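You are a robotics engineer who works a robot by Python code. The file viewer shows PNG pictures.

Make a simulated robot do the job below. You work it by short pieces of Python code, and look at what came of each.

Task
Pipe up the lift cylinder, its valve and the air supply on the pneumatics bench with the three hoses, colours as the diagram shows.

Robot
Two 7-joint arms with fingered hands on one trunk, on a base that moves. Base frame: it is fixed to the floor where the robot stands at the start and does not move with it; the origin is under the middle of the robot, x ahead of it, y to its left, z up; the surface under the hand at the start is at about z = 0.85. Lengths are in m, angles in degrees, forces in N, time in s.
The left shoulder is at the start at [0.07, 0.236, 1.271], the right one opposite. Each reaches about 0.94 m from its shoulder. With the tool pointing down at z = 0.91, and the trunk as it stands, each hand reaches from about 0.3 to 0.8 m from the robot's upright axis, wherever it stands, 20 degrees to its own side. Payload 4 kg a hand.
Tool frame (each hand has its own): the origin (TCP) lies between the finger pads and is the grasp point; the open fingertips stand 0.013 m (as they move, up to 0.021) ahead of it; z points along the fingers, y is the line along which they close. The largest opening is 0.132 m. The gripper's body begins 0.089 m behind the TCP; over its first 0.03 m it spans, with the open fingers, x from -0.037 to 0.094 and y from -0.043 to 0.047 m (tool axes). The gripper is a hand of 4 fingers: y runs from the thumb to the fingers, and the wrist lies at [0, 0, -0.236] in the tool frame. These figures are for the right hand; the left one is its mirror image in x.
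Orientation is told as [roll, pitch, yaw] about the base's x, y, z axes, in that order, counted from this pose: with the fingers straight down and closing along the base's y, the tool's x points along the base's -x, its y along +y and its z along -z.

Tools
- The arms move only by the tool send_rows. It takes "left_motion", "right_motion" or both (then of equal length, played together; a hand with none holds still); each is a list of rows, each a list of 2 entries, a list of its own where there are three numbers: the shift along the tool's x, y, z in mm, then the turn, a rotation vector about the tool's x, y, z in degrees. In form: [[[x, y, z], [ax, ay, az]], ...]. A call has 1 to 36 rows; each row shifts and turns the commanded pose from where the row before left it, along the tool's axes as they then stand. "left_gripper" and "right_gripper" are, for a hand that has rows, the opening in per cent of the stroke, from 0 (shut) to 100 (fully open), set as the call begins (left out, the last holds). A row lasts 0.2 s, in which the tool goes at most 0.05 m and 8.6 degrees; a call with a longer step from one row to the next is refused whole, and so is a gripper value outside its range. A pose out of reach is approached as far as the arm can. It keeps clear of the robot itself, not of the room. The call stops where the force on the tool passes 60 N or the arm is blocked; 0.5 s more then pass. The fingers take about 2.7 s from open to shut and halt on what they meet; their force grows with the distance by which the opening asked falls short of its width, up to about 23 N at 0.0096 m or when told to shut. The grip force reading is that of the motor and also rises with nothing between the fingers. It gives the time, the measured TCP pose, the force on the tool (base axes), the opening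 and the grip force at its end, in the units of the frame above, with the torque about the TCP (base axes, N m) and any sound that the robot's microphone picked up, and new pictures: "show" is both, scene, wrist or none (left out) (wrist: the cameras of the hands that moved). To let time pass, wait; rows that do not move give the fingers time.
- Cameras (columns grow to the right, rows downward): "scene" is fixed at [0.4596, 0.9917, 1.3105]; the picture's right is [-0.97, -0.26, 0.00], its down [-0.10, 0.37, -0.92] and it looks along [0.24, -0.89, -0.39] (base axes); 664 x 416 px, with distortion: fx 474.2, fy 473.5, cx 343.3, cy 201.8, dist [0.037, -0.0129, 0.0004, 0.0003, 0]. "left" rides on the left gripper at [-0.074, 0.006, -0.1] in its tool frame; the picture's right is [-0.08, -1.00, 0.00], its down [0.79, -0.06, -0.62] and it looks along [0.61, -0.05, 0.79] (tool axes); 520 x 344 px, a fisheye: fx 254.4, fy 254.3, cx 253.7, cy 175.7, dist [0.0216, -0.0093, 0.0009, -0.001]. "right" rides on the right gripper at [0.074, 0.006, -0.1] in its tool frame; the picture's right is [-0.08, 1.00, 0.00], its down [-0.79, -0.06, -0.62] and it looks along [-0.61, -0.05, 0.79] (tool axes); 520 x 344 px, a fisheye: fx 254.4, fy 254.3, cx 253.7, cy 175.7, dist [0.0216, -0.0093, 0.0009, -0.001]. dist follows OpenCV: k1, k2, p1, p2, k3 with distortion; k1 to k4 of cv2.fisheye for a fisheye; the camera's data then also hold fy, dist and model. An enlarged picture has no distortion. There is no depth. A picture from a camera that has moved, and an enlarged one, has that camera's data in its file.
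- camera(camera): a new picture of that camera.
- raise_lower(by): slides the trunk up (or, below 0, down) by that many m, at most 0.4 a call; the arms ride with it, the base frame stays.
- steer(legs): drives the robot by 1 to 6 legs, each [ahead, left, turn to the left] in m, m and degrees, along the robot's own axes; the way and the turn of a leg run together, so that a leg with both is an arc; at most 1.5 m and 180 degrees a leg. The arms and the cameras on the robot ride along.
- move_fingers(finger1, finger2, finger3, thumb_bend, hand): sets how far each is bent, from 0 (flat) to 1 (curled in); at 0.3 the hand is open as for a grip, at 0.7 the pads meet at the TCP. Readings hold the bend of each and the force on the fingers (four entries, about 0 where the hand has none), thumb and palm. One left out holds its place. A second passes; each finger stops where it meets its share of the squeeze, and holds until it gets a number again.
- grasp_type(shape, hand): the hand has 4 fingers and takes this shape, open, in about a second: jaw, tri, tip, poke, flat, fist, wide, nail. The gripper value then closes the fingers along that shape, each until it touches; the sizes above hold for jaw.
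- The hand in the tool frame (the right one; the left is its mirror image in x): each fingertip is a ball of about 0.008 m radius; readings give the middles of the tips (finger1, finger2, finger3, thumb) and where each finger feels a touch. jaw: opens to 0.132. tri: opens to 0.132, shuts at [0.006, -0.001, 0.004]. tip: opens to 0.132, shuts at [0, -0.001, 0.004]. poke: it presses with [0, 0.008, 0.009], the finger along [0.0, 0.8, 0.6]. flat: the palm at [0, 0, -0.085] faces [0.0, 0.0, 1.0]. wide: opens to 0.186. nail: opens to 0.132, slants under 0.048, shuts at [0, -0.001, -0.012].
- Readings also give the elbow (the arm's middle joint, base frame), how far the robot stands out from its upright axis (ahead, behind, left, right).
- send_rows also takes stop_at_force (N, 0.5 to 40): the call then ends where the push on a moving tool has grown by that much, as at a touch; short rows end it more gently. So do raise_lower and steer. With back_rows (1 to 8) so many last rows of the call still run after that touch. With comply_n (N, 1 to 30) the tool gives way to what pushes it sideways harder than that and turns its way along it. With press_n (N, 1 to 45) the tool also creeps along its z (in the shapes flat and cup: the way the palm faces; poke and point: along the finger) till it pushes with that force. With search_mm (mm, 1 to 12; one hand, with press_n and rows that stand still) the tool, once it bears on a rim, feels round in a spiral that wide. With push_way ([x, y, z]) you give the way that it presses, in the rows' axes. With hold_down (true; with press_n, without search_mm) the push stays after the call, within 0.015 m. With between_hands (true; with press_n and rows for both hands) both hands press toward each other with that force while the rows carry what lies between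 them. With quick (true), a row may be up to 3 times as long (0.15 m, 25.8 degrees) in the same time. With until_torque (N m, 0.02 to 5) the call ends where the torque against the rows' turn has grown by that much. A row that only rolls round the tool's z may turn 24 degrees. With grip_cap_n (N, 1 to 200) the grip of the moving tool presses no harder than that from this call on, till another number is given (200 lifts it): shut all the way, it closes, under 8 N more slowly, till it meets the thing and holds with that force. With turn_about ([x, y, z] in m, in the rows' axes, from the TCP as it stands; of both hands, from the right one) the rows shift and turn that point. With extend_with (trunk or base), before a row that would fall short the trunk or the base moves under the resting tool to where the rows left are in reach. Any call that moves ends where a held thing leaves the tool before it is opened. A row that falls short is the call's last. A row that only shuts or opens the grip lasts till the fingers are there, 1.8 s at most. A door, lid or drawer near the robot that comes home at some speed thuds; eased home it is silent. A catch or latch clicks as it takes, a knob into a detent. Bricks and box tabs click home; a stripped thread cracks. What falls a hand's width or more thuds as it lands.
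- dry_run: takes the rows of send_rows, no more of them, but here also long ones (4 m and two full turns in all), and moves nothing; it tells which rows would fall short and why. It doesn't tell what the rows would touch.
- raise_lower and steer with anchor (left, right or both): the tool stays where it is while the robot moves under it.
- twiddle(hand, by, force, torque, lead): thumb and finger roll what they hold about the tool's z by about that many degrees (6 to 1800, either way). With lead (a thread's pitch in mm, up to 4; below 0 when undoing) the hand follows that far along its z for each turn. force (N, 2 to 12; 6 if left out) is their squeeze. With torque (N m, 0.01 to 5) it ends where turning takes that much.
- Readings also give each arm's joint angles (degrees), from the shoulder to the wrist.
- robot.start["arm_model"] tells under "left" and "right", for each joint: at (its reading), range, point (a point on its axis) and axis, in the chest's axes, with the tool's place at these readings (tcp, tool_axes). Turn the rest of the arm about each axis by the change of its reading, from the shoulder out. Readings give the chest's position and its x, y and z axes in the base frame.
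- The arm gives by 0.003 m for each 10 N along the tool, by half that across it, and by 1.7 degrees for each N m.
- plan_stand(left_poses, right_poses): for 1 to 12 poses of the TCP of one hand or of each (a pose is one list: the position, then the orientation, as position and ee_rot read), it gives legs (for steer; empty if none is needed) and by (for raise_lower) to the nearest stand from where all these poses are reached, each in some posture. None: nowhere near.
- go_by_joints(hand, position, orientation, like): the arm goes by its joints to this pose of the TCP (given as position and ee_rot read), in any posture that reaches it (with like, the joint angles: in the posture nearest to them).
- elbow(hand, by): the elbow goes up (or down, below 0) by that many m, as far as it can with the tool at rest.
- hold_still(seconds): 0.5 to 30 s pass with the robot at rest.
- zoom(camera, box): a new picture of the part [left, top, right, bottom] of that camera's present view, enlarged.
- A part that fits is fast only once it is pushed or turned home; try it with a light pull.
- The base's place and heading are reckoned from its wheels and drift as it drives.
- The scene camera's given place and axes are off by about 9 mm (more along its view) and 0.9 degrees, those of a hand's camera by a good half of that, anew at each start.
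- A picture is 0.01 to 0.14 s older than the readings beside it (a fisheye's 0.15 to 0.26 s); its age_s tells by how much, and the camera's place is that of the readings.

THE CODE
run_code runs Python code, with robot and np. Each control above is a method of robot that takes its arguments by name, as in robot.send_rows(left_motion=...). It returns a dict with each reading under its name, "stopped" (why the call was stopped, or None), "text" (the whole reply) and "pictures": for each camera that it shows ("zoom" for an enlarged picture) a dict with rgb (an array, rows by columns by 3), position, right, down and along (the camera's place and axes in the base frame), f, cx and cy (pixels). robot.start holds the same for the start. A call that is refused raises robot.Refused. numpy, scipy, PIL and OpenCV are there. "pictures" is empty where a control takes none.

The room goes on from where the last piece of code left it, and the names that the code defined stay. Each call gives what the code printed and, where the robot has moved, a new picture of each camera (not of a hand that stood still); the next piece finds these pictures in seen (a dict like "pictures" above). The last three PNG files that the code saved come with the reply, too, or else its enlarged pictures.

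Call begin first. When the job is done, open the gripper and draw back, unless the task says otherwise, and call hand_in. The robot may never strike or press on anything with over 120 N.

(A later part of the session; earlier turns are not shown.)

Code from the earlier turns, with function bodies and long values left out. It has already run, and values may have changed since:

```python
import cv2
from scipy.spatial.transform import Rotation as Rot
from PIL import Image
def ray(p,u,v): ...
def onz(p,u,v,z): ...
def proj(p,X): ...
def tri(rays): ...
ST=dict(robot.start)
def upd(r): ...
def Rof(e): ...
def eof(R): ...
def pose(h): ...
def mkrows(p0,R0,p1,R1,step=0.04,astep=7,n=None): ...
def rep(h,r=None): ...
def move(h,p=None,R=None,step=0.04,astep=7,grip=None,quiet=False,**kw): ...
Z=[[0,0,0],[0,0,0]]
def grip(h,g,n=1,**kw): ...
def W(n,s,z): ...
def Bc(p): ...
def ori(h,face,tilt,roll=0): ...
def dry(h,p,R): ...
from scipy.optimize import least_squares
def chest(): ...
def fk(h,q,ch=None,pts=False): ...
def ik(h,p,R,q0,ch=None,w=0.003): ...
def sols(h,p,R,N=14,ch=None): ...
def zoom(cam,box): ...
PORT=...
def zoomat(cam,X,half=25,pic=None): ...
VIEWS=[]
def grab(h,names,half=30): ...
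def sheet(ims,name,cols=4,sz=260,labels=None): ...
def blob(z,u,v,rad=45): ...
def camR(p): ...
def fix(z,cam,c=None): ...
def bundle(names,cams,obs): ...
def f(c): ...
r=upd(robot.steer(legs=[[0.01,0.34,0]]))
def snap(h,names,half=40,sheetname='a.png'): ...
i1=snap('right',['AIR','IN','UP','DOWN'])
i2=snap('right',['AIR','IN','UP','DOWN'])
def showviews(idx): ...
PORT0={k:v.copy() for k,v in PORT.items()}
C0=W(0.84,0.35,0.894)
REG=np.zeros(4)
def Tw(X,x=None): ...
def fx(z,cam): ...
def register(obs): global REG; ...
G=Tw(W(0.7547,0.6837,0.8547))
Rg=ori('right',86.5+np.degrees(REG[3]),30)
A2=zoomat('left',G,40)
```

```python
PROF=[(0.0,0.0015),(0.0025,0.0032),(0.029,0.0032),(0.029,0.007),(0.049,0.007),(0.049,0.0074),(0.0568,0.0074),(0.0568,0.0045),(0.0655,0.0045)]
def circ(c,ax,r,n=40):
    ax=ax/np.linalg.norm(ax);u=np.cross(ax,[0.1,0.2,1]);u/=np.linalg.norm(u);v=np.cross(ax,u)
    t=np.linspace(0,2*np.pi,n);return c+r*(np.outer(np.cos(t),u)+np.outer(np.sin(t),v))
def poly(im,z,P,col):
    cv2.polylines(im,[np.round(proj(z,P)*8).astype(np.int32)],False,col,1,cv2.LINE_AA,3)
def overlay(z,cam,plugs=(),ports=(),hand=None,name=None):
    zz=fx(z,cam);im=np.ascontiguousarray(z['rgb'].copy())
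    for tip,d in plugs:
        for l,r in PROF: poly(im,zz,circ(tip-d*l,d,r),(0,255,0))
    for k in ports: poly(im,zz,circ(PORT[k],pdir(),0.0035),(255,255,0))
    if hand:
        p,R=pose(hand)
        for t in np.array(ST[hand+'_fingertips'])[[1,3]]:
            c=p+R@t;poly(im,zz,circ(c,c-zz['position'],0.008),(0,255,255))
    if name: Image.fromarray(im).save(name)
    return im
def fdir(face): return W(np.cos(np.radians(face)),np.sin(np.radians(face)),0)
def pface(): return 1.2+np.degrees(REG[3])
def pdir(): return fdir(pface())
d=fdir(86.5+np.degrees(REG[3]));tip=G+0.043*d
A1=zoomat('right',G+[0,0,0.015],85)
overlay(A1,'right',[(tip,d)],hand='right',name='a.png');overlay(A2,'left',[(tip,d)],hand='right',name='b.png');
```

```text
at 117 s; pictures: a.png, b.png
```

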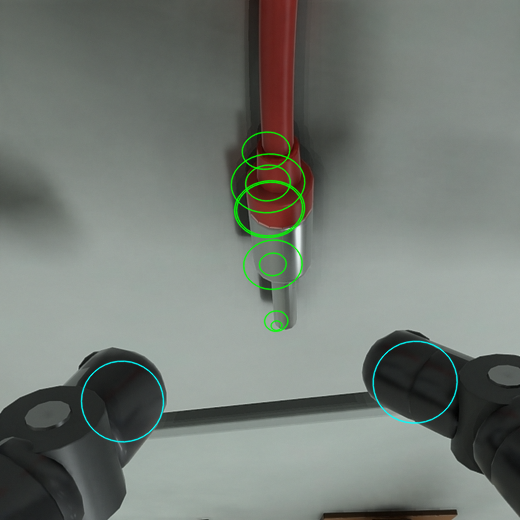

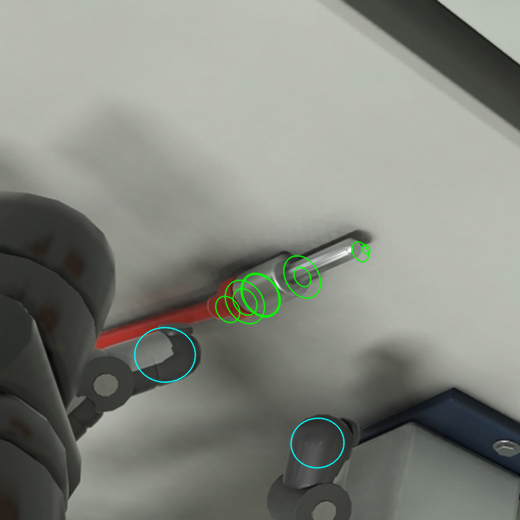

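```python
T=G-0.005*Rg[:,2]+0.004*Rg[:,1]
move('right',T+[0,0,0.015],Rg,step=0.01,stop_at_force=5,grip=22)
move('right',T+[0,0,-0.004],Rg,step=0.002,stop_at_force=2)
print(ST['text'][:300])
p,R=pose('right');print([Bc(p+R@t) for t in np.array(ST['right_fingertips'])])
A1=zoomat('right',G,70)
overlay(A1,'right',[(tip,d)],hand='right',name='a.png');
```

```text
right p [0.9201 0.4435 0.8759] e [-0.1, -30.1, 69.7] F [0.0, 0.7, -0.1] M [0.03, -0.01, -0.02] w 0.0302 g 0.1 ff [0.1, 0.1, 0.0, 0.0, 0.1, 0.0] stop None
right p [0.9175 0.4438 0.8665] e [-0.2, -30.1, 69.7] F [-1.4, 0.4, 0.8] M [-0.02, -0.01, 0.04] w 0.0291 g 0.1 ff [0.0, 0.0, 0.1, 0.0, 1.1, 0.0] stop stopped in row 9 (right hand): the force on the tool changed by as much as was asked; the commanded pose now lies on the row's line, as far along as the tool got
clock: 120.7
left_position: [0.9107, 0.7508, 1.0389]
left_ee_rot: [-0.2, 20.0, 123.6]
left_contact_force: [-0.3, 1.0, -0.5]
left_moment: [0.03, 0.01, -0.03]
left_width: 0.1322
left_gripper_force: 0.1
left_shape: tip
left_bend: [0.0, 0.3, 0.0, 0.3]
left_finger forces: [0.0, 0.1, 0.1, 0.1, 0.1, 0.0]
l
[array([0.6499, 0.6662, 0.8646]), array([0.7309, 0.6901, 0.8618]), array([0.6523, 0.707 , 0.8885]), array([0.7784, 0.6866, 0.863 ])]
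at 121 s; pictures: scene, right, a.png
```

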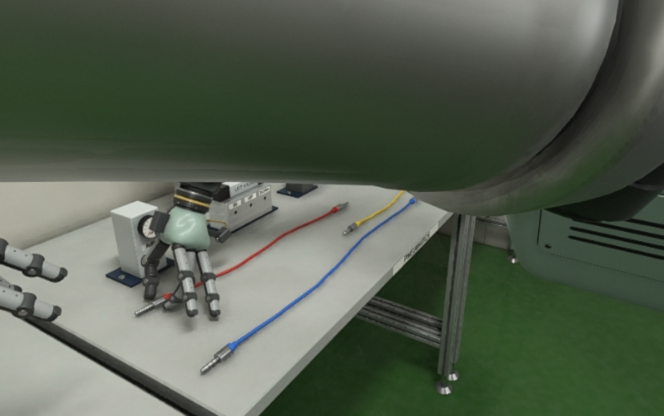

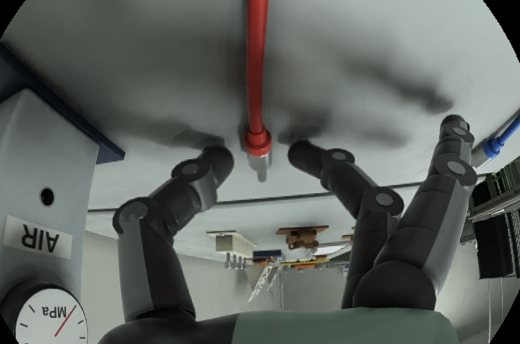

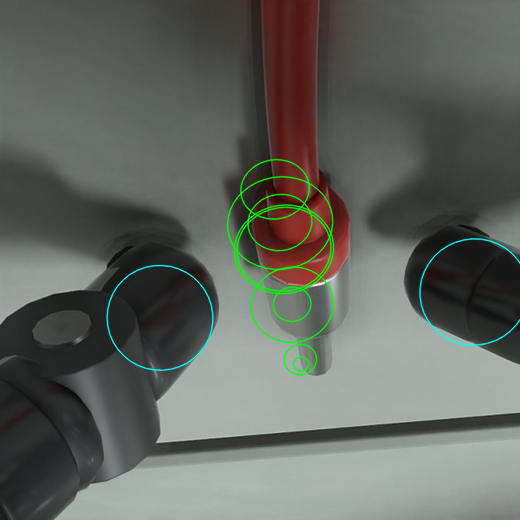

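```python
print(ST['text'][ST['text'].find('right_position'):])
r=upd(robot.hold_still(seconds=1));print(r['text'][r['text'].find('right_position'):][:900])
move('left',W(0.74,0.92,0.96),ori('left',-80,30));upd(robot.hold_still(seconds=0.5))
A2=zoomat('left',G+[0,0,0.04],70);A3=zoomat('left',G+[0,0,0.005],30)
overlay(A2,'left',[],hand='right',name='a.png');overlay(A3,'left',[(tip,d)],hand='right',name='b.png');
```

```text
right_position: [0.9175, 0.4438, 0.8665]
right_ee_rot: [-0.2, -30.1, 69.7]
right_contact_force: [-1.4, 0.4, 0.8]
right_moment: [-0.02, -0.01, 0.04]
right_width: 0.0291
right_gripper_force: 0.1
right_shape: tip
right_bend: [0.01, 0.61, 0.01, 0.62]
right_finger forces: [0.0, 0.0, 0.1, 0.0, 1.1, 0.0]
right_fingertips: [[0.0241, 0.1022, -0.0121], [0.0002, 0.023, 0.0052], [-0.0233, 0.1025, -0.0123], [-0.0001, -0.0246, 0.0042]]
right_touch: [-, -, -, [0.0066, -0.0265, 0.0155]]
right_joint angles: [90.6, 3.6, -126.4, 59.5, -26.7, 28.0, -13.3]
right_elbow: [0.6077, 0.2086, 1.2681]
right joints allow a turn about the tool's z of: [280.0, -170.0]
trunk travel left (down, up): [-0.763, 0.177]
robot x, y, heading: [0.2723, 0.5532, -17.0]
stands out: [0.715, 0.288, 0.631, 0.315]
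chest position: [0.2768, 0.5543, 1.2829]
chest axes: [[0.9563, -0.2924, -0.0037], [0.2924, 0.9563, -0.0015], [0.004, 0.0004, 1.0]]
stopped in row 9 (right hand): the force on the tool changed by as much as was asked; the commanded pose now lies on the row's line, as far along as the tool got
right_position: [0.918, 0.4443, 0.8666]
right_ee_rot: [0.1, -29.9, 69.6]
right_contact_force: [0.2, -0.4, 0.1]
right_mean force: [-0.49, -0.26, 0.93]
right_moment: [-0.05, 0.02, 0.06]
right_width: 0.0292
right_gripper_force: 0.0
right_shape: tip
right_bend: [0.01, 0.61, 0.01, 0.61]
right_finger forces: [0.0, 0.1, 0.0, 0.1, 1.0, 0.0]
right_fingertips: [[0.0241, 0.1022, -0.0121], [0.0002, 0.023, 0.0052], [-0.0233, 0.1025, -0.0123], [-0.0001, -0.0246, 0.0042]]
right_touch: [-, -, -, [0.0058, -0.0265, 0.0148]]
right_joint angles: [90.6, 3.1, -126.6, 58.7, -27.2, 28.8, -13.2]
right_elbow: [0.6079, 0.2117, 1.2689]
trunk travel left (down, up): [-0.763, 0.177]
robot x, y, heading: [0.2723, 0.5532, -17.0]
stands out: [0.716, 0.288, 0.631, 0.311]
chest position: [0.2769, 0.5544, 1.2829]
chest axes: [[0.9563, -0.2923, -0.0038], [0.2923, 0.9563, -0.0017], [0.0041, 0.0005, 1.0]]
left p [0.9722 0.6717 0.9595] e [-0.1, 30.0, 83.3] F [0.3, 1.8, -0.4] M [-0.01, 0.0, 0.03] w 0.1322 g 0.0 ff [0.0, 0.0, 0.1, 0.1, 0.0, 0.0] stop None
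at 124 s; pictures: scene, left, a.png, b.png
```

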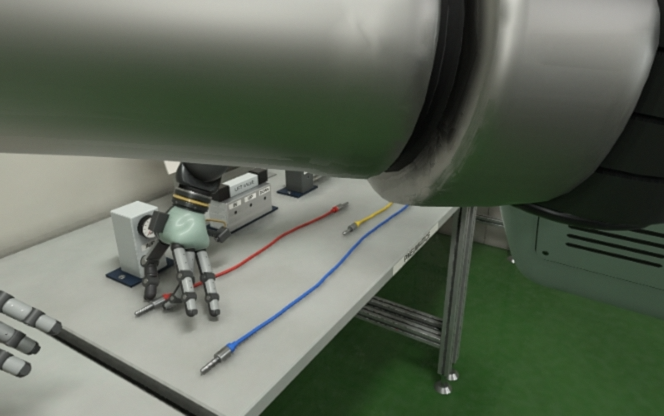

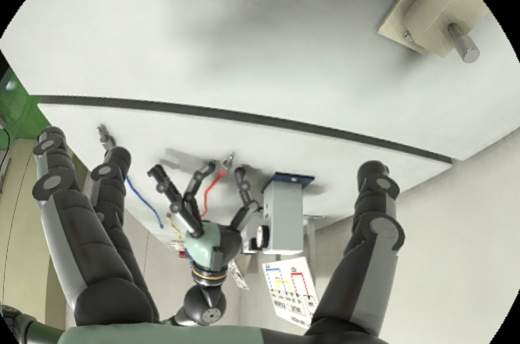

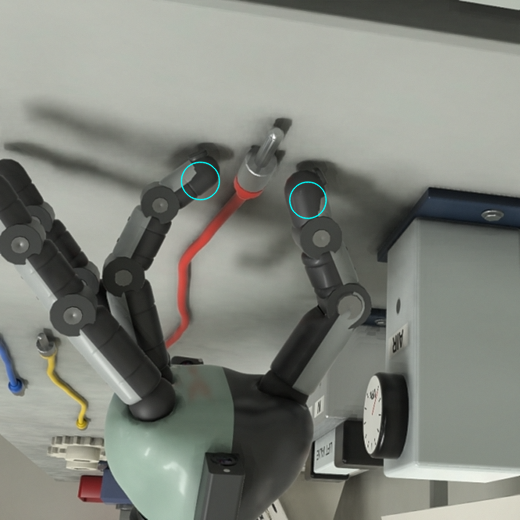

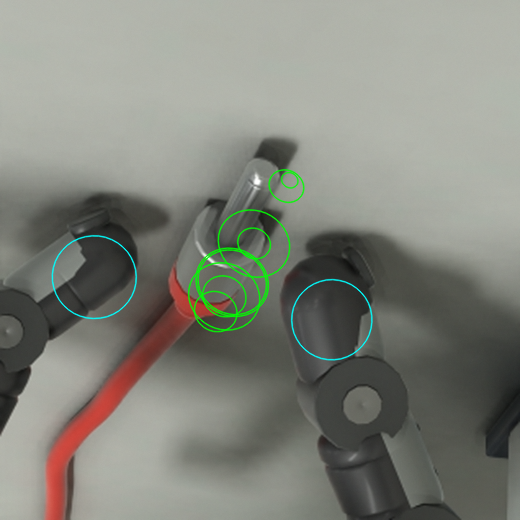

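```python
r=grip('right',0,n=6,grip_cap_n=8);rep('right');print(r['right_fingertips'],r['right_touch'])
r=grip('right',0,n=6,grip_cap_n=200);rep('right');print(r['right_fingertips'],r['right_touch'])
A2=zoomat('left',G+[0,0,0.005],25);A1=zoomat('right',G,60)
```

```text
right p [0.9161 0.4446 0.8661] e [0.6, -29.9, 69.3] F [-1.1, 0.2, 3.5] M [0.04, 0.26, -0.01] w 0.008 g 6.2 ff [2.9, 6.4, 0.0, 0.1, 6.8, 0.0] stop None
[[0.0234, 0.0867, -0.0006], [-0.0004, 0.0103, 0.005], [-0.023, 0.0807, 0.0021], [-0.0002, -0.0132, 0.0028]] [[0.0261, 0.0868, 0.0039], [0.0014, 0.0062, 0.007], None, [0.002, -0.0069, 0.0059]]
right p [0.9166 0.4445 0.8658] e [0.3, -29.9, 69.7] F [-1.0, 0.6, 2.8] M [0.03, -0.01, -0.01] w 0.0084 g 5.0 ff [0.1, 6.1, 0.0, 0.1, 5.3, 0.0] stop None
[[0.0226, 0.0952, -0.0058], [0.0003, 0.0124, 0.0054], [-0.0232, 0.0946, -0.0061], [-0.0005, -0.0142, 0.0031]] [None, [0.0016, 0.0053, 0.0072], None, [0.002, -0.0081, 0.0074]]
at 128 s; pictures: scene, right, 234_zoom.png, 236_zoom.png
```

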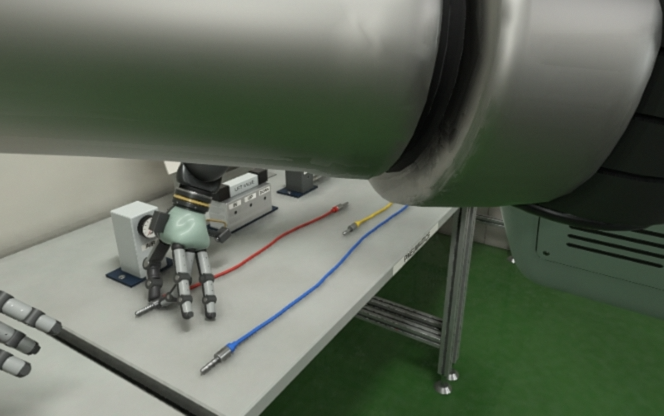

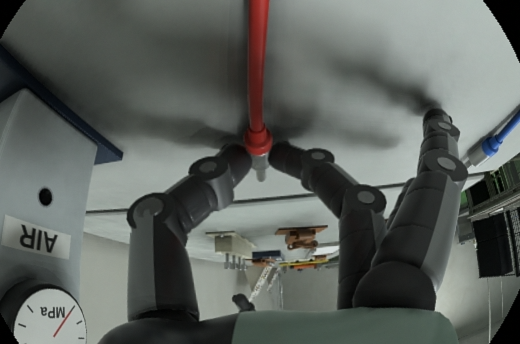

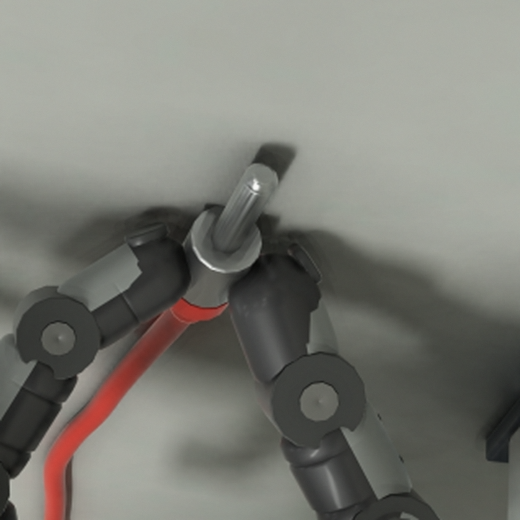

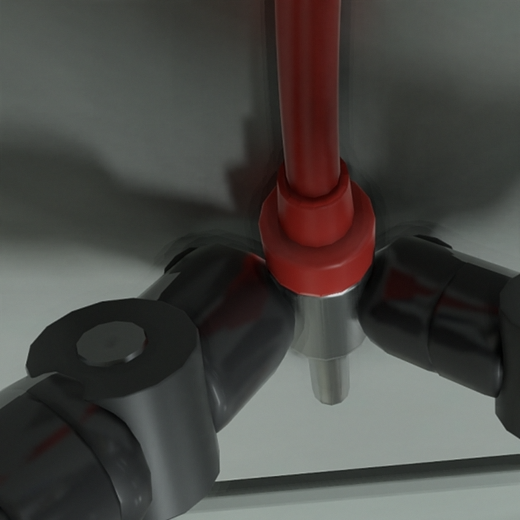

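```python
def st(h):
    rep(h);print('   tips',ST[h+'_fingertips'],'touch',ST.get(h+'_touch'),'mean',ST.get(h+'_mean force'))
upd(robot.hold_still(seconds=2));st('right')
p,R=pose('right')
move('right',p+[0,0,0.02],R,step=0.004,quiet=True);st('right')
move('right',p+[0,0,0.045],R,step=0.008,quiet=True);upd(robot.hold_still(seconds=1));st('right')
p,R=pose('right')
A2=zoomat('left',p,30);A1=zoomat('right',p,60)
```

```text
right p [0.9166 0.4445 0.8658] e [0.3, -29.9, 69.7] F [-0.5, 0.0, 2.9] M [0.04, -0.02, 0.02] w 0.0084 g 5.1 ff [0.0, 6.0, 0.0, 0.1, 5.3, 0.1] stop None
   tips [[0.0226, 0.0952, -0.0058], [0.0003, 0.0124, 0.0054], [-0.022, 0.0962, -0.0056], [-0.0005, -0.0142, 0.0031]] touch [None, [0.001, 0.0049, 0.0066], None, [0.0022, -0.0078, 0.0078]] mean [-1.07, 0.08, 3.25]
right p [0.9179 0.4445 0.8759] e [0.2, -29.9, 69.6] F [0.1, 0.5, 0.5] M [0.01, 0.0, 0.0] w 0.0002 g 5.5 ff [0.1, 0.0, 0.0, 0.0, 0.0, 0.0] stop stopped in row 5 (right hand): the held thing left the tool; the commanded pose is now the measured one
   tips [[0.0234, 0.1023, -0.0125], [-0.0001, 0.0058, 0.0063], [-0.0227, 0.099, -0.0103], [0.0003, -0.0099, 0.004]] touch [None, [0.001, 0.0049, 0.0066], None, [0.0022, -0.0078, 0.0078]] mean [-1.07, 0.08, 3.25]
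right p [0.9162 0.4445 0.9108] e [0.2, -29.9, 69.6] F [0.1, 0.6, 0.0] M [0.01, 0.01, 0.03] w 0.0002 g 23.2 ff [0.1, 0.0, 0.1, 0.0, 0.0, 0.1] stop None
   tips [[0.0234, 0.0785, 0.003], [0.0007, 0.004, 0.0057], [-0.0231, 0.0873, -0.0013], [-0.0003, -0.0068, 0.002]] touch [None, [0.001, 0.0049, 0.0066], None, [0.0022, -0.0078, 0.0078]] mean [-0.05, 0.11, -0.14]
at 134 s; pictures: scene, right, 243_zoom.png, 245_zoom.png
```

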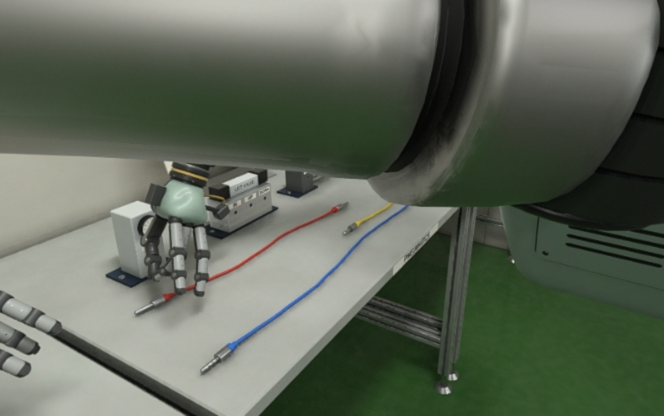

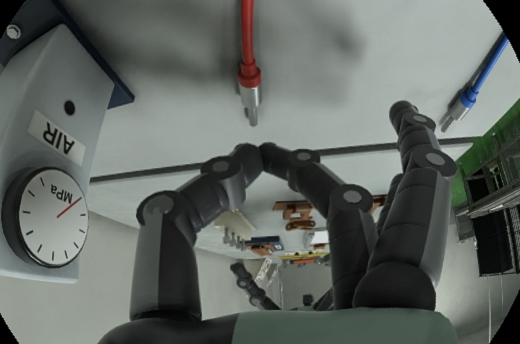

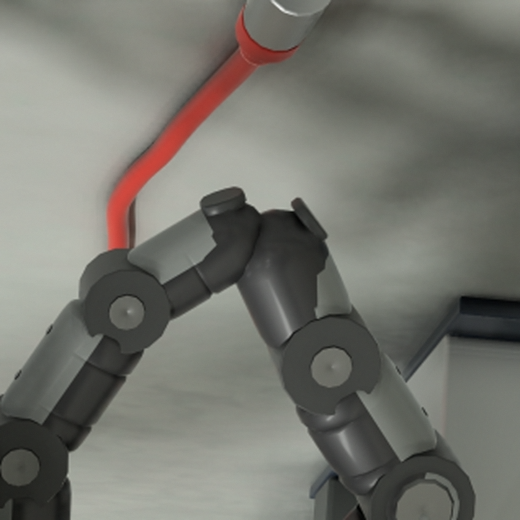

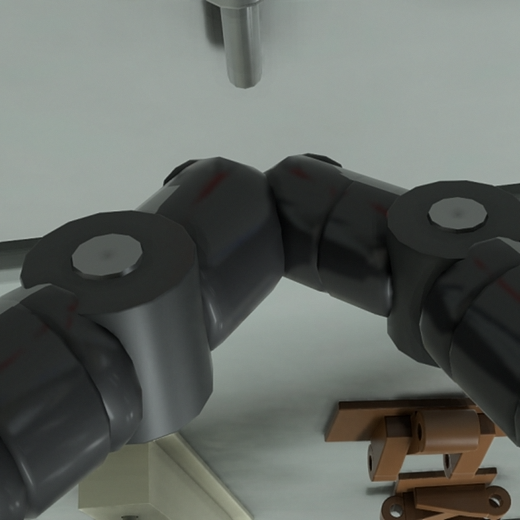

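```python
grip('right',30,n=4)
r=upd(robot.grasp_type(shape='nail',hand='right'))
r=grip('right',18,n=10);upd(robot.hold_still(seconds=1));st('right')
p,R=pose('right')
A2=zoomat('left',p+[0,0,0.01],30);A1=zoomat('right',p+[0,0,-0.015],90)
overlay(A1,'right',[(tip,d)],hand='right',name='a.png');overlay(A2,'left',[],hand='right',name='b.png');
```

```text
right p [0.9162 0.4446 0.9108] e [0.2, -29.9, 69.6] F [0.1, -0.8, 0.4] M [-0.01, -0.03, -0.01] w 0.0241 g 0.1 ff [0.1, 0.1, 0.0, 0.0, 0.0, 0.0] stop None
   tips [[0.0235, 0.1035, -0.0139], [0.0008, 0.0195, -0.0108], [-0.0228, 0.0999, -0.0107], [-0.0002, -0.0219, -0.0121]] touch [None, [0.001, 0.0049, 0.0066], None, [0.0022, -0.0078, 0.0078]] mean [-0.12, -0.01, -0.08]
at 142 s; pictures: scene, right, a.png, b.png
```

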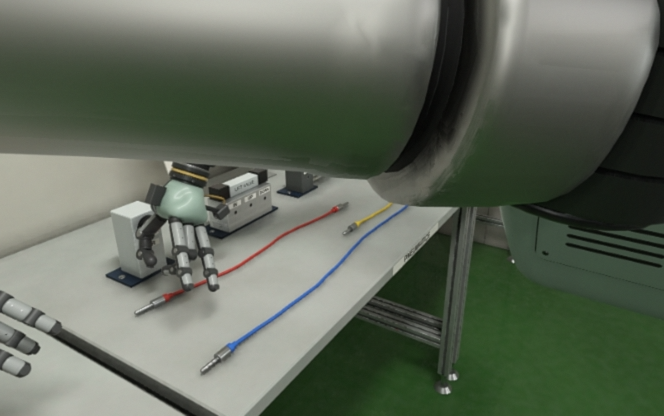

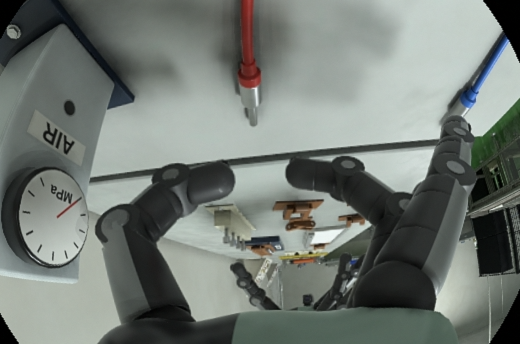

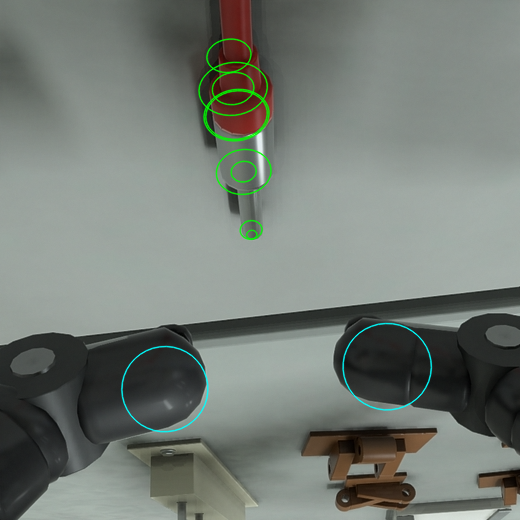

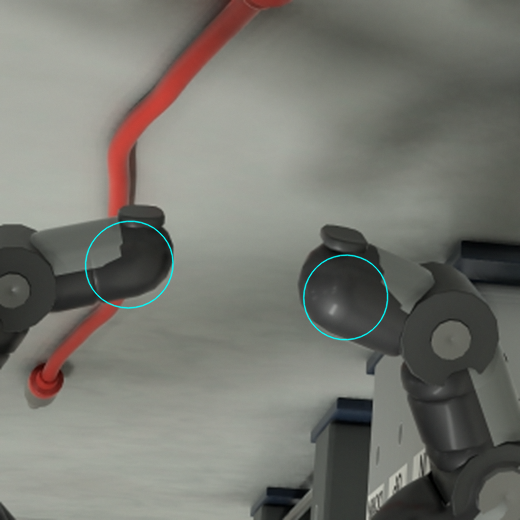

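```python
G=G+0.001*Rg[:,1]
Rv=ori('right',86.5+np.degrees(REG[3]),0)
T=G+0.001*Rv[:,1];T[2]=0.8505
move('right',T+[0,0,0.05],Rv);move('right',T+[0,0,0.018],Rv,step=0.01,stop_at_force=4);upd(robot.hold_still(seconds=0.5))
A1=zoomat('right',G+[0,0,0.01],70);A2=zoomat('left',G+[0,0,0.01],30)
overlay(A1,'right',[(G+0.043*d,d)],hand='right',name='a.png');overlay(A2,'left',[],hand='right',name='b.png');
```

```text
right p [0.9223 0.4439 0.9019] e [0.2, 0.0, 69.6] F [1.1, 0.4, -0.4] M [-0.03, -0.01, 0.03] w 0.0241 g 0.0 ff [0.1, 0.0, 0.0, 0.0, 0.1, 0.1] stop None
right p [0.9207 0.4438 0.8677] e [-0.1, -0.2, 69.6] F [-0.3, -0.1, 0.7] M [-0.02, -0.04, 0.04] w 0.0241 g 0.0 ff [0.0, 0.0, 0.0, 0.1, 0.0, 0.0] stop None
at 149 s; pictures: scene, right, a.png, b.png
```

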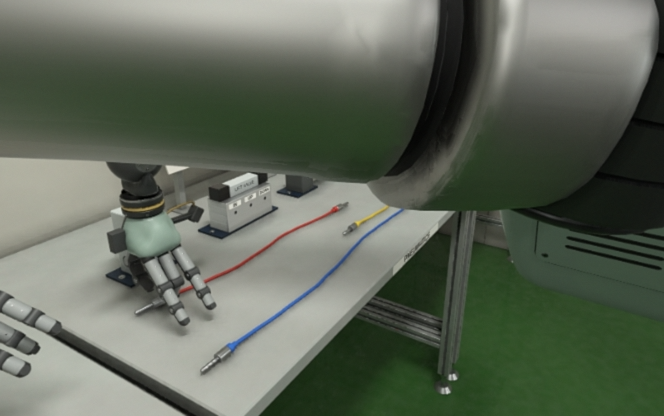

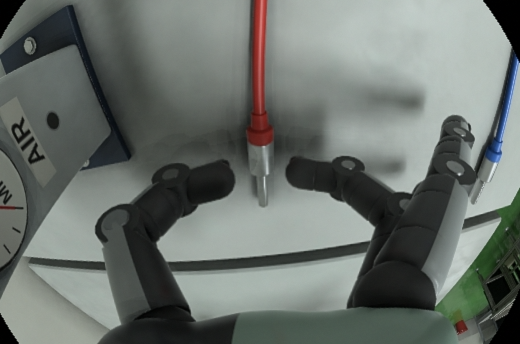

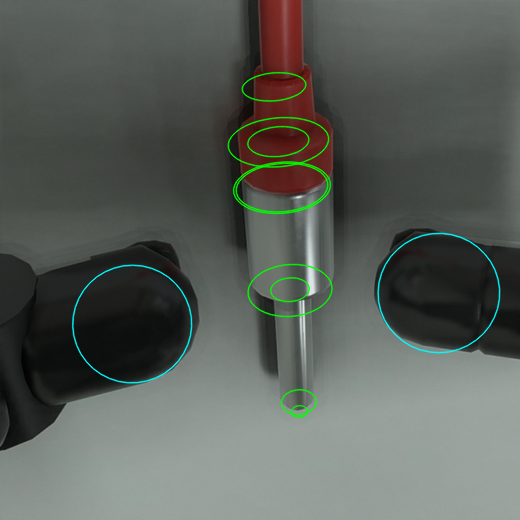

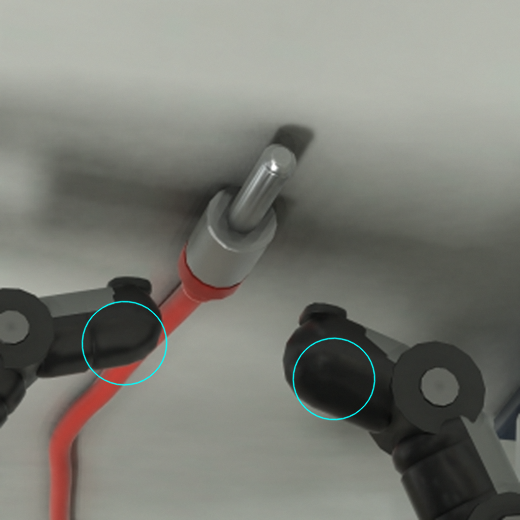

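```python
move('right',T+[0,0,0.003],Rv,step=0.003,stop_at_force=2)
r=upd(robot.send_rows(right_motion=[Z]*8,press_n=3));st('right')
r=upd(robot.send_rows(right_motion=[Z]*10,right_gripper=0,grip_cap_n=5,press_n=3));st('right')
A1=zoomat('right',G+[0,0,0.0],60);A2=zoomat('left',G+[0,0,0.005],22)
```

```text
right p [0.9216 0.4452 0.8519] e [-0.1, -0.2, 69.6] F [-0.7, 0.5, -0.9] M [0.02, 0.02, 0.02] w 0.0241 g 0.0 ff [0.1, 0.0, 0.0, 0.0, 0.1, 0.1] stop None
right p [0.9202 0.4462 0.8469] e [-0.1, -0.2, 69.6] F [0.0, 0.1, 2.2] M [0.05, 0.03, -0.03] w 0.0245 g 0.0 ff [0.0, 1.6, 0.4, 0.0, 1.1, 0.0] stop None
   tips [[0.0235, 0.1035, -0.0139], [0.0008, 0.0195, -0.0108], [-0.0227, 0.1012, -0.0111], [0.0004, -0.021, -0.0132]] touch [None, [0.0006, 0.0164, -0.0029], [-0.0228, 0.1012, -0.002], [0.0005, -0.0204, -0.0034]] mean [0.01, -0.26, 1.44]
right p [0.9196 0.4453 0.85  ] e [0.6, 0.2, 69.8] F [-2.8, 0.8, 4.3] M [0.13, 0.43, 0.0] w 0.01 g 4.6 ff [2.2, 4.1, 2.5, 0.0, 3.9, 0.0] stop None
   tips [[0.0233, 0.0965, -0.0057], [0.0003, 0.0114, -0.0107], [-0.0225, 0.0952, -0.0065], [0.0002, -0.0163, -0.013]] touch [[0.0232, 0.0958, 0.0003], [-0.0004, 0.005, -0.0108], [-0.0226, 0.0961, 0.0005], [0.0007, -0.008, -0.0116]] mean [-1.07, 0.56, 3.7]
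at 155 s; pictures: scene, right, 268_zoom.png, 270_zoom.png
```

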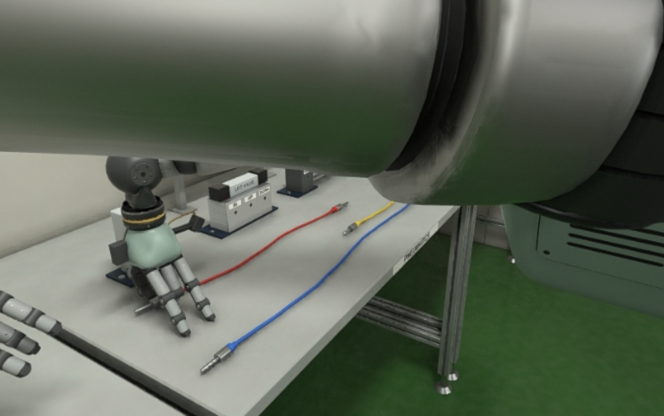

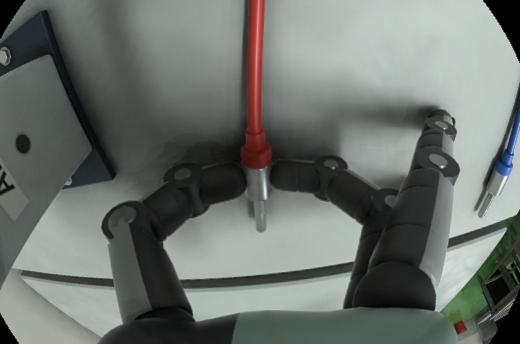

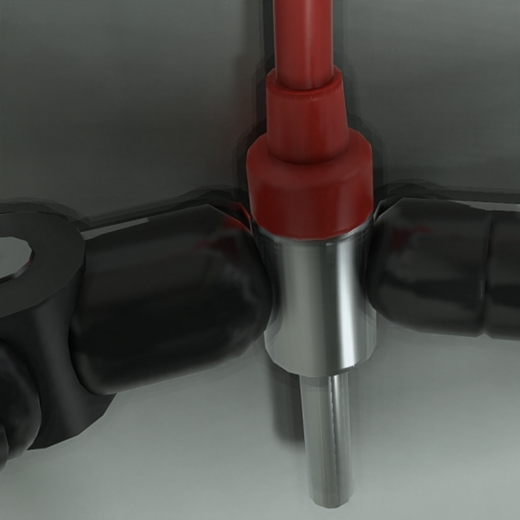

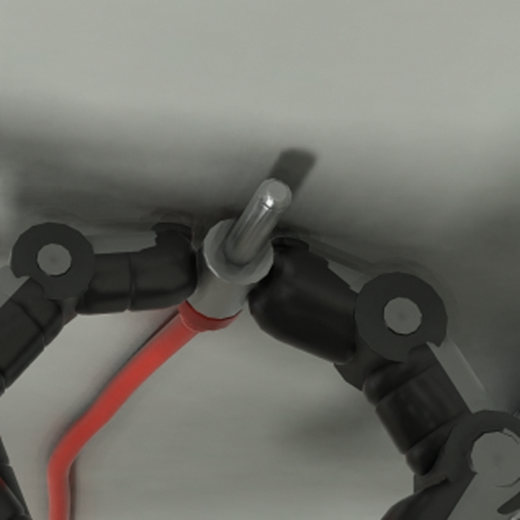

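```python
r=upd(robot.send_rows(right_motion=[[[0,0,-6],[0,0,0]]]*5));upd(robot.hold_still(seconds=1));st('right')
p,R=pose('right')
A1=zoomat('right',p+[0,0,0.01],60);A2=zoomat('left',p+[0,0,0.01],22)
```

```text
right p [0.9204 0.4443 0.8785] e [-0.1, 0.2, 69.8] F [-0.4, -0.1, -0.3] M [0.05, 0.02, 0.01] w 0.0093 g 4.7 ff [0.0, 3.9, 0.0, 0.1, 3.8, 0.0] stop None
   tips [[0.0233, 0.0916, -0.003], [0.0003, 0.0114, -0.0107], [-0.023, 0.0821, 0.0016], [0.0002, -0.0163, -0.013]] touch [None, [0.0007, 0.0051, -0.0109], None, [0.0008, -0.008, -0.0105]] mean [0.15, 0.22, -0.16]
at 157 s; pictures: scene, right, 275_zoom.png, 277_zoom.png
```

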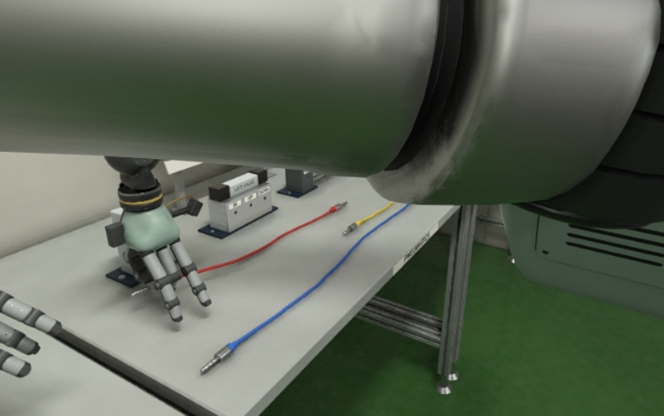

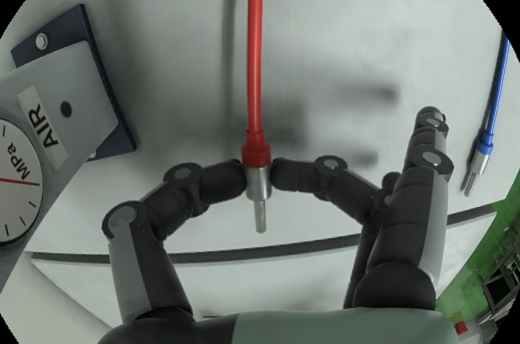

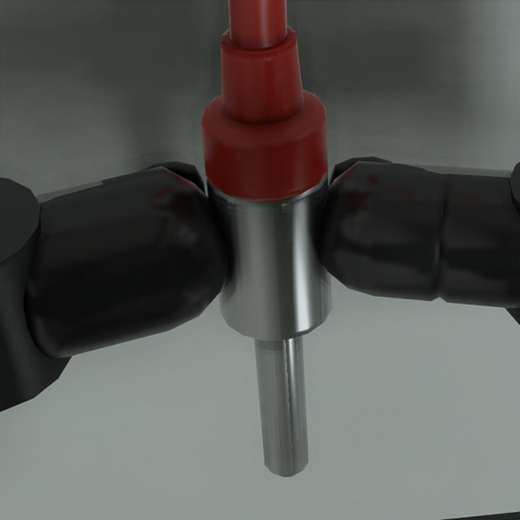

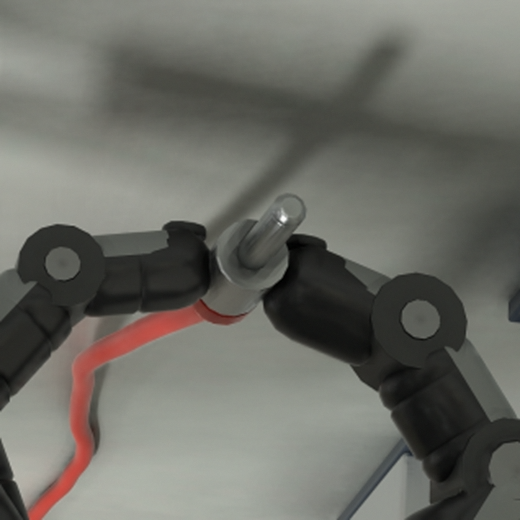

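```python
PIN={'right':np.array([0,-0.0015,-0.011]),'left':np.array([0,-0.0015,-0.011])}
def pinch(h):
    p,R=pose(h);return p+R@PIN[h]
def movep(h,P=None,R=None,step=0.02,astep=5,quiet=False,pt=None,**kw):
    pt=PIN[h] if pt is None else pt
    p0,R0=pose(h);P0=p0+R0@pt
    P=P0 if P is None else np.array(P,float);R=R0 if R is None else R
    rv=Rot.from_matrix(R0.T@R).as_rotvec()
    n=max(1,int(np.ceil(np.linalg.norm(P-P0)/step)),int(np.ceil(np.degrees(np.linalg.norm(rv))/astep)))
    rows=[];pp,Rp=p0,R0
    for i in range(1,n+1):
        Ri=R0@Rot.from_rotvec(rv*i/n).as_matrix();pi=P0+(P-P0)*i/n-Ri@pt
        rows.append([list(map(float,Rp.T@(pi-pp)*1000)),list(map(float,np.degrees(rv/n)))]);pp,Rp=pi,Ri
    for i in range(0,n,36):
        r=upd(robot.send_rows(**{h+'_motion':rows[i:i+36]},**kw))
        if r['stopped']: break
    if not quiet: rep(h);print('   pinch',Bc(pinch(h)))
    return r
P=pinch('right')+W(-0.035,-0.005,0.0)
movep('right',P,step=0.01)
movep('right',P,ori('right',86,25),astep=3);upd(robot.hold_still(seconds=1));st('right')
A1=zoomat('right',pinch('right'),60);A2=zoomat('left',pinch('right'),30);A3=zoomat('scene',pinch('right'),60)
```

```text
right p [0.8859 0.4513 0.8769] e [-0.2, 0.1, 69.6] F [0.3, 0.0, 0.0] M [-0.01, 0.02, -0.02] w 0.0092 g 4.6 ff [0.0, 3.8, 0.0, 0.0, 3.8, 0.0] stop None
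   pinch [0.7227 0.6842 0.8879]
right p [0.8863 0.4529 0.8787] e [0.2, -24.9, 69.2] F [0.3, 0.7, -0.6] M [0.0, 0.05, 0.01] w 0.0092 g 5.0 ff [0.0, 3.7, 0.1, 0.0, 3.7, 0.1] stop None
   pinch [0.7224 0.6812 0.8887]
right p [0.8862 0.4528 0.8788] e [0.2, -24.9, 69.2] F [-0.5, -0.2, -0.2] M [-0.02, 0.02, 0.0] w 0.0092 g 4.5 ff [0.1, 3.7, 0.0, 0.0, 3.7, 0.0] stop None
   tips [[0.0233, 0.0916, -0.003], [0.0003, 0.0114, -0.0107], [-0.023, 0.0821, 0.0016], [0.0002, -0.0163, -0.013]] touch [None, [0.0003, 0.0049, -0.0114], None, [-0.0006, -0.0087, -0.0113]] mean [-0.11, -0.04, -0.48]
at 165 s; pictures: scene, right, 283_zoom.png, 285_zoom.png, 287_zoom.png
```

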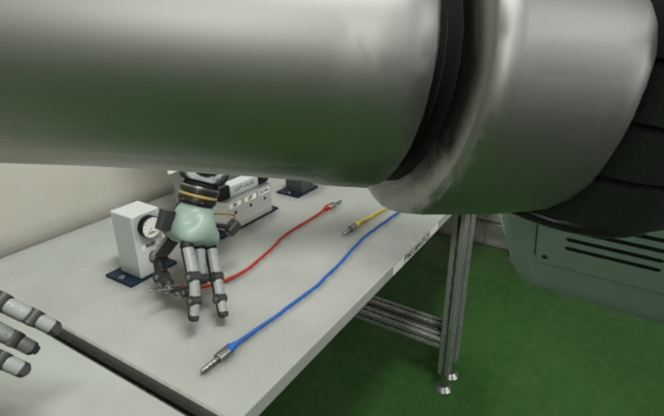

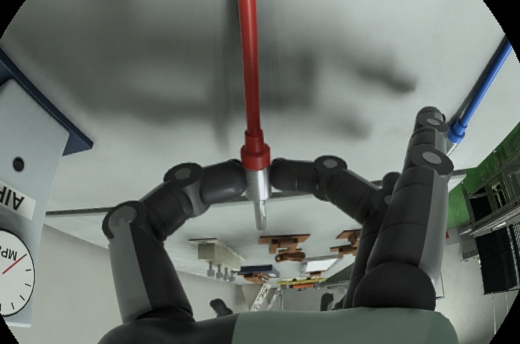

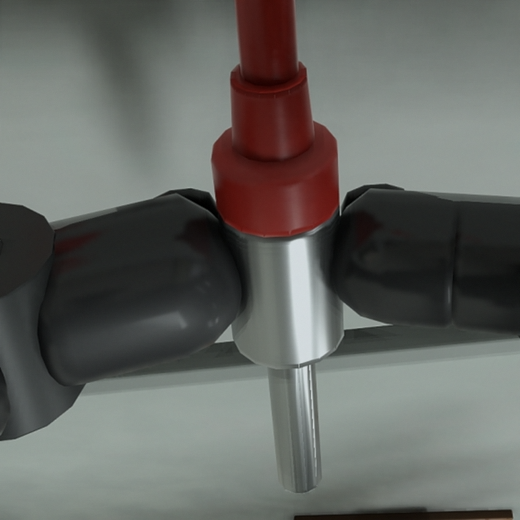

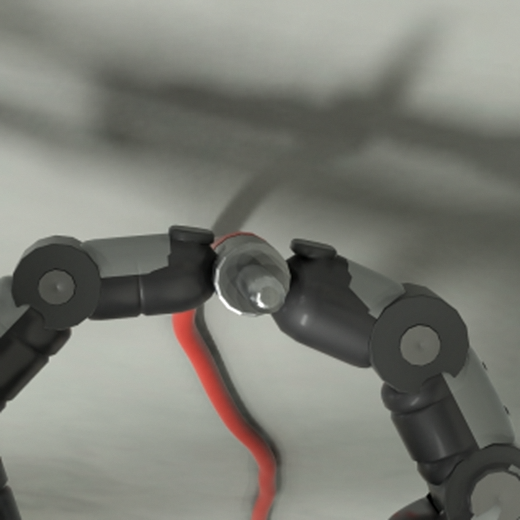

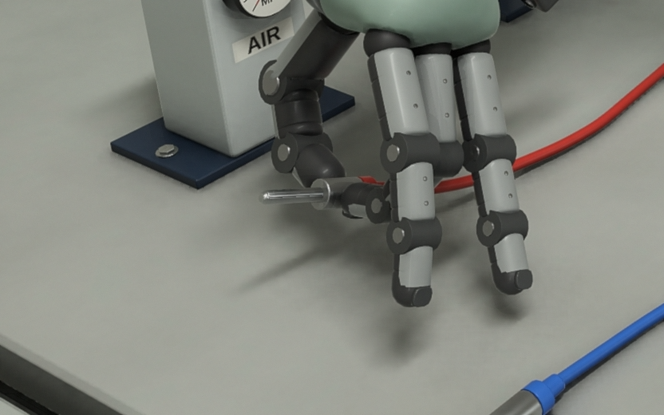

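```python
P=pinch('right');P[2]=0.875
movep('right',None,ori('right',86,0),astep=4,quiet=True)
movep('right',P,ori('right',86,0,10),astep=3,step=0.005);st('right')
for cap in [8,12,16]:
    r=grip('right',0,n=6,grip_cap_n=cap);upd(robot.hold_still(seconds=0.7));st('right')
    if r['stopped']: break
A1=zoomat('right',pinch('right'),60);A2=zoomat('left',pinch('right'),30)
```

```text
right p [0.8804 0.4463 0.8691] e [6.4, -0.7, 69.6] F [-0.3, 0.1, 0.2] M [0.01, 0.02, 0.02] w 0.0088 g 5.6 ff [0.2, 3.9, 0.0, 0.0, 3.7, 0.0] stop None
   pinch [0.7201 0.6777 0.8799]
right p [0.8804 0.4463 0.8691] e [6.4, -0.7, 69.6] F [-0.3, 0.1, 0.2] M [0.01, 0.02, 0.02] w 0.0088 g 5.6 ff [0.2, 3.9, 0.0, 0.0, 3.7, 0.0] stop None
   tips [[0.0233, 0.0916, -0.003], [-0.0002, 0.0104, -0.011], [-0.023, 0.0821, 0.0016], [0.0, -0.015, -0.0125]] touch [None, [0.0002, 0.0055, -0.011], None, [-0.0001, -0.0077, -0.0109]] mean [-0.11, -0.04, -0.48]
right p [0.8803 0.4466 0.8692] e [6.4, -0.7, 69.6] F [1.2, 0.4, 0.2] M [0.01, -0.03, 0.01] w 0.0085 g 8.0 ff [0.0, 6.8, 0.0, 0.0, 6.7, 0.1] stop None
   tips [[0.0231, 0.0844, 0.0017], [-0.0002, 0.0104, -0.011], [-0.0224, 0.0776, 0.0028], [0.0, -0.015, -0.0125]] touch [None, [0.0002, 0.0047, -0.0106], None, [-0.0009, -0.0078, -0.011]] mean [-0.05, 0.07, -0.3]
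right p [0.8803 0.4466 0.8692] e [6.4, -0.7, 69.6] F [-0.3, 0.8, -1.0] M [0.01, 0.01, -0.01] w 0.008 g 12.5 ff [0.0, 9.9, 0.0, 0.0, 9.8, 0.1] stop None
   tips [[0.0231, 0.0844, 0.0017], [0.0004, 0.0102, -0.0118], [-0.0224, 0.0776, 0.0028], [0.0, -0.015, -0.0125]] touch [None, [0.0001, 0.0046, -0.0113], None, [-0.0008, -0.0081, -0.0107]] mean [-0.21, 0.11, -0.57]
right p [0.8803 0.4466 0.8692] e [6.4, -0.7, 69.6] F [-0.8, -1.0, 0.2] M [0.01, -0.01, -0.01] w 0.0072 g 16.0 ff [0.0, 13.9, 0.0, 0.0, 13.8, 0.0] stop None
   tips [[0.0231, 0.0844, 0.0017], [0.0004, 0.0102, -0.0118], [-0.0224, 0.0776, 0.0028], [0.0001, -0.0138, -0.0128]] touch [None, [-0.0002, 0.0052, -0.0107], None, [0.0007, -0.0075, -0.0108]] mean [0.3, -0.01, 0.2]
at 175 s; pictures: scene, right, 298_zoom.png, 300_zoom.png
```

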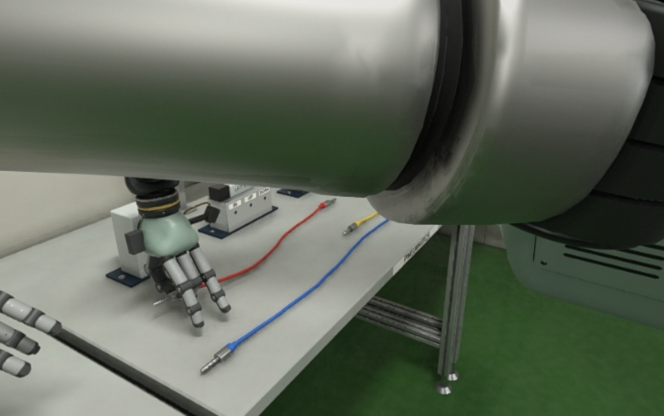

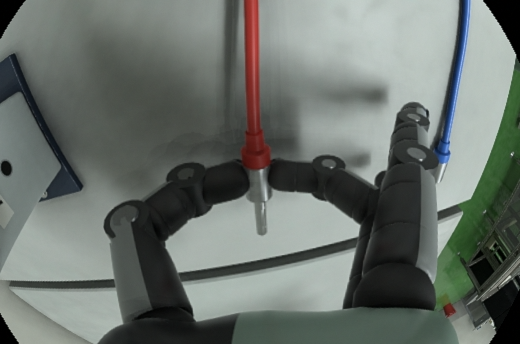

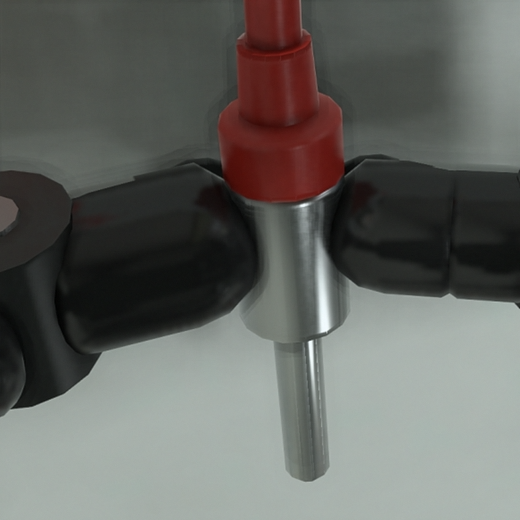

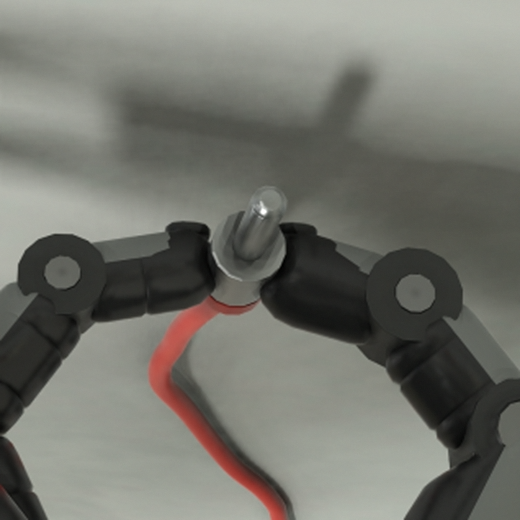

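```python
print(ST['right_joint angles'],ST['chest position'])
r=grip('right',0,n=4,grip_cap_n=5)
r=movep('right',None,ori('right',86,0,4),astep=3,step=0.005);print(r['text'][-400:])
P=pinch('right');P[2]=0.856
r=movep('right',P,step=0.002,stop_at_force=3);st('right')
r=grip('right',18,n=6);st('right')
r=upd(robot.send_rows(right_motion=[[[0,0,-6],[0,0,0]]]*5));upd(robot.hold_still(seconds=0.5));st('right')
A1=zoomat('right',P,70);A2=zoomat('left',P,30)
```

```text
[94.3, -22.3, -143.7, 38.0, -52.5, 49.9, -13.1] [0.2779, 0.5537, 1.2708]
right p [0.8805 0.4463 0.8694] e [4.1, 0.2, 69.5] F [0.3, 0.4, -1.3] M [0.0, -0.04, 0.02] w 0.0075 g 4.7 ff [0.0, 5.2, 0.0, 0.0, 5.2, 0.1] stop None
   pinch [0.7198 0.6779 0.8803]
, -141.1, 41.7, -53.5, 44.7, -12.3]
right_elbow: [0.6136, 0.3541, 1.2755]
right joints allow a turn about the tool's z of: [200.0, -160.0]
trunk travel left (down, up): [-0.75, 0.19]
robot x, y, heading: [0.2723, 0.5532, -17.0]
stands out: [0.723, 0.288, 0.566, 0.308]
chest position: [0.2777, 0.5538, 1.2708]
chest axes: [[0.9563, -0.2924, -0.0041], [0.2923, 0.9563, -0.0021], [0.0046, 0.0008, 1.0]]
right p [0.8792 0.4485 0.8524] e [4.5, 0.3, 69.6] F [-0.1, -0.1, 1.4] M [0.09, 0.1, 0.05] w 0.0075 g 4.7 ff [0.0, 5.1, 1.4, 0.0, 5.1, 0.0] stop stopped in row 12 (right hand): the force on the tool changed by as much as was asked; the commanded pose now lies on the row's line, as far along as the tool got
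   pinch [0.718  0.6796 0.8632]
right p [0.8792 0.4485 0.8524] e [4.5, 0.3, 69.6] F [-0.1, -0.1, 1.4] M [0.09, 0.1, 0.05] w 0.0075 g 4.7 ff [0.0, 5.1, 1.4, 0.0, 5.1, 0.0] stop stopped in row 12 (right hand): the force on the tool changed by as much as was asked; the commanded pose now lies on the row's line, as far along as the tool got
   tips [[0.0236, 0.0875, -0.0011], [-0.0003, 0.0116, -0.0111], [-0.0227, 0.0818, 0.002], [0.0001, -0.0153, -0.0123]] touch [None, [-0.0008, 0.0052, -0.0111], [-0.0228, 0.0814, 0.0078], [-0.0003, -0.0092, -0.0114]] mean [-0.1, -0.15, -0.02]
right p [0.8788 0.4474 0.8513] e [4.2, 0.2, 69.6] F [0.0, -0.2, 0.2] M [0.0, 0.03, 0.01] w 0.0241 g 0.1 ff [0.0, 0.0, 0.1, 0.0, 0.0, 0.0] stop None
   tips [[0.023, 0.1014, -0.0123], [0.0002, 0.0197, -0.011], [-0.023, 0.1014, -0.0113], [0.0, -0.0225, -0.0124]] touch [None, [-0.0008, 0.0052, -0.0111], [-0.0228, 0.0814, 0.0078], [-0.0003, -0.0092, -0.0114]] mean [0.02, -0.18, 0.41]
right p [0.8812 0.4469 0.8815] e [4.2, 0.2, 69.6] F [-0.5, 0.0, -0.2] M [0.02, 0.0, -0.01] w 0.0241 g 0.1 ff [0.0, 0.0, 0.0, 0.0, 0.0, 0.1] stop None
   tips [[0.023, 0.1014, -0.0123], [0.0002, 0.0197, -0.011], [-0.0233, 0.1023, -0.0127], [0.0, -0.0225, -0.0124]] touch [None, [-0.0008, 0.0052, -0.0111], [-0.0228, 0.0814, 0.0078], [-0.0003, -0.0092, -0.0114]] mean [-0.17, -0.05, -0.08]
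at 184 s; pictures: scene, right, 309_zoom.png, 311_zoom.png
```

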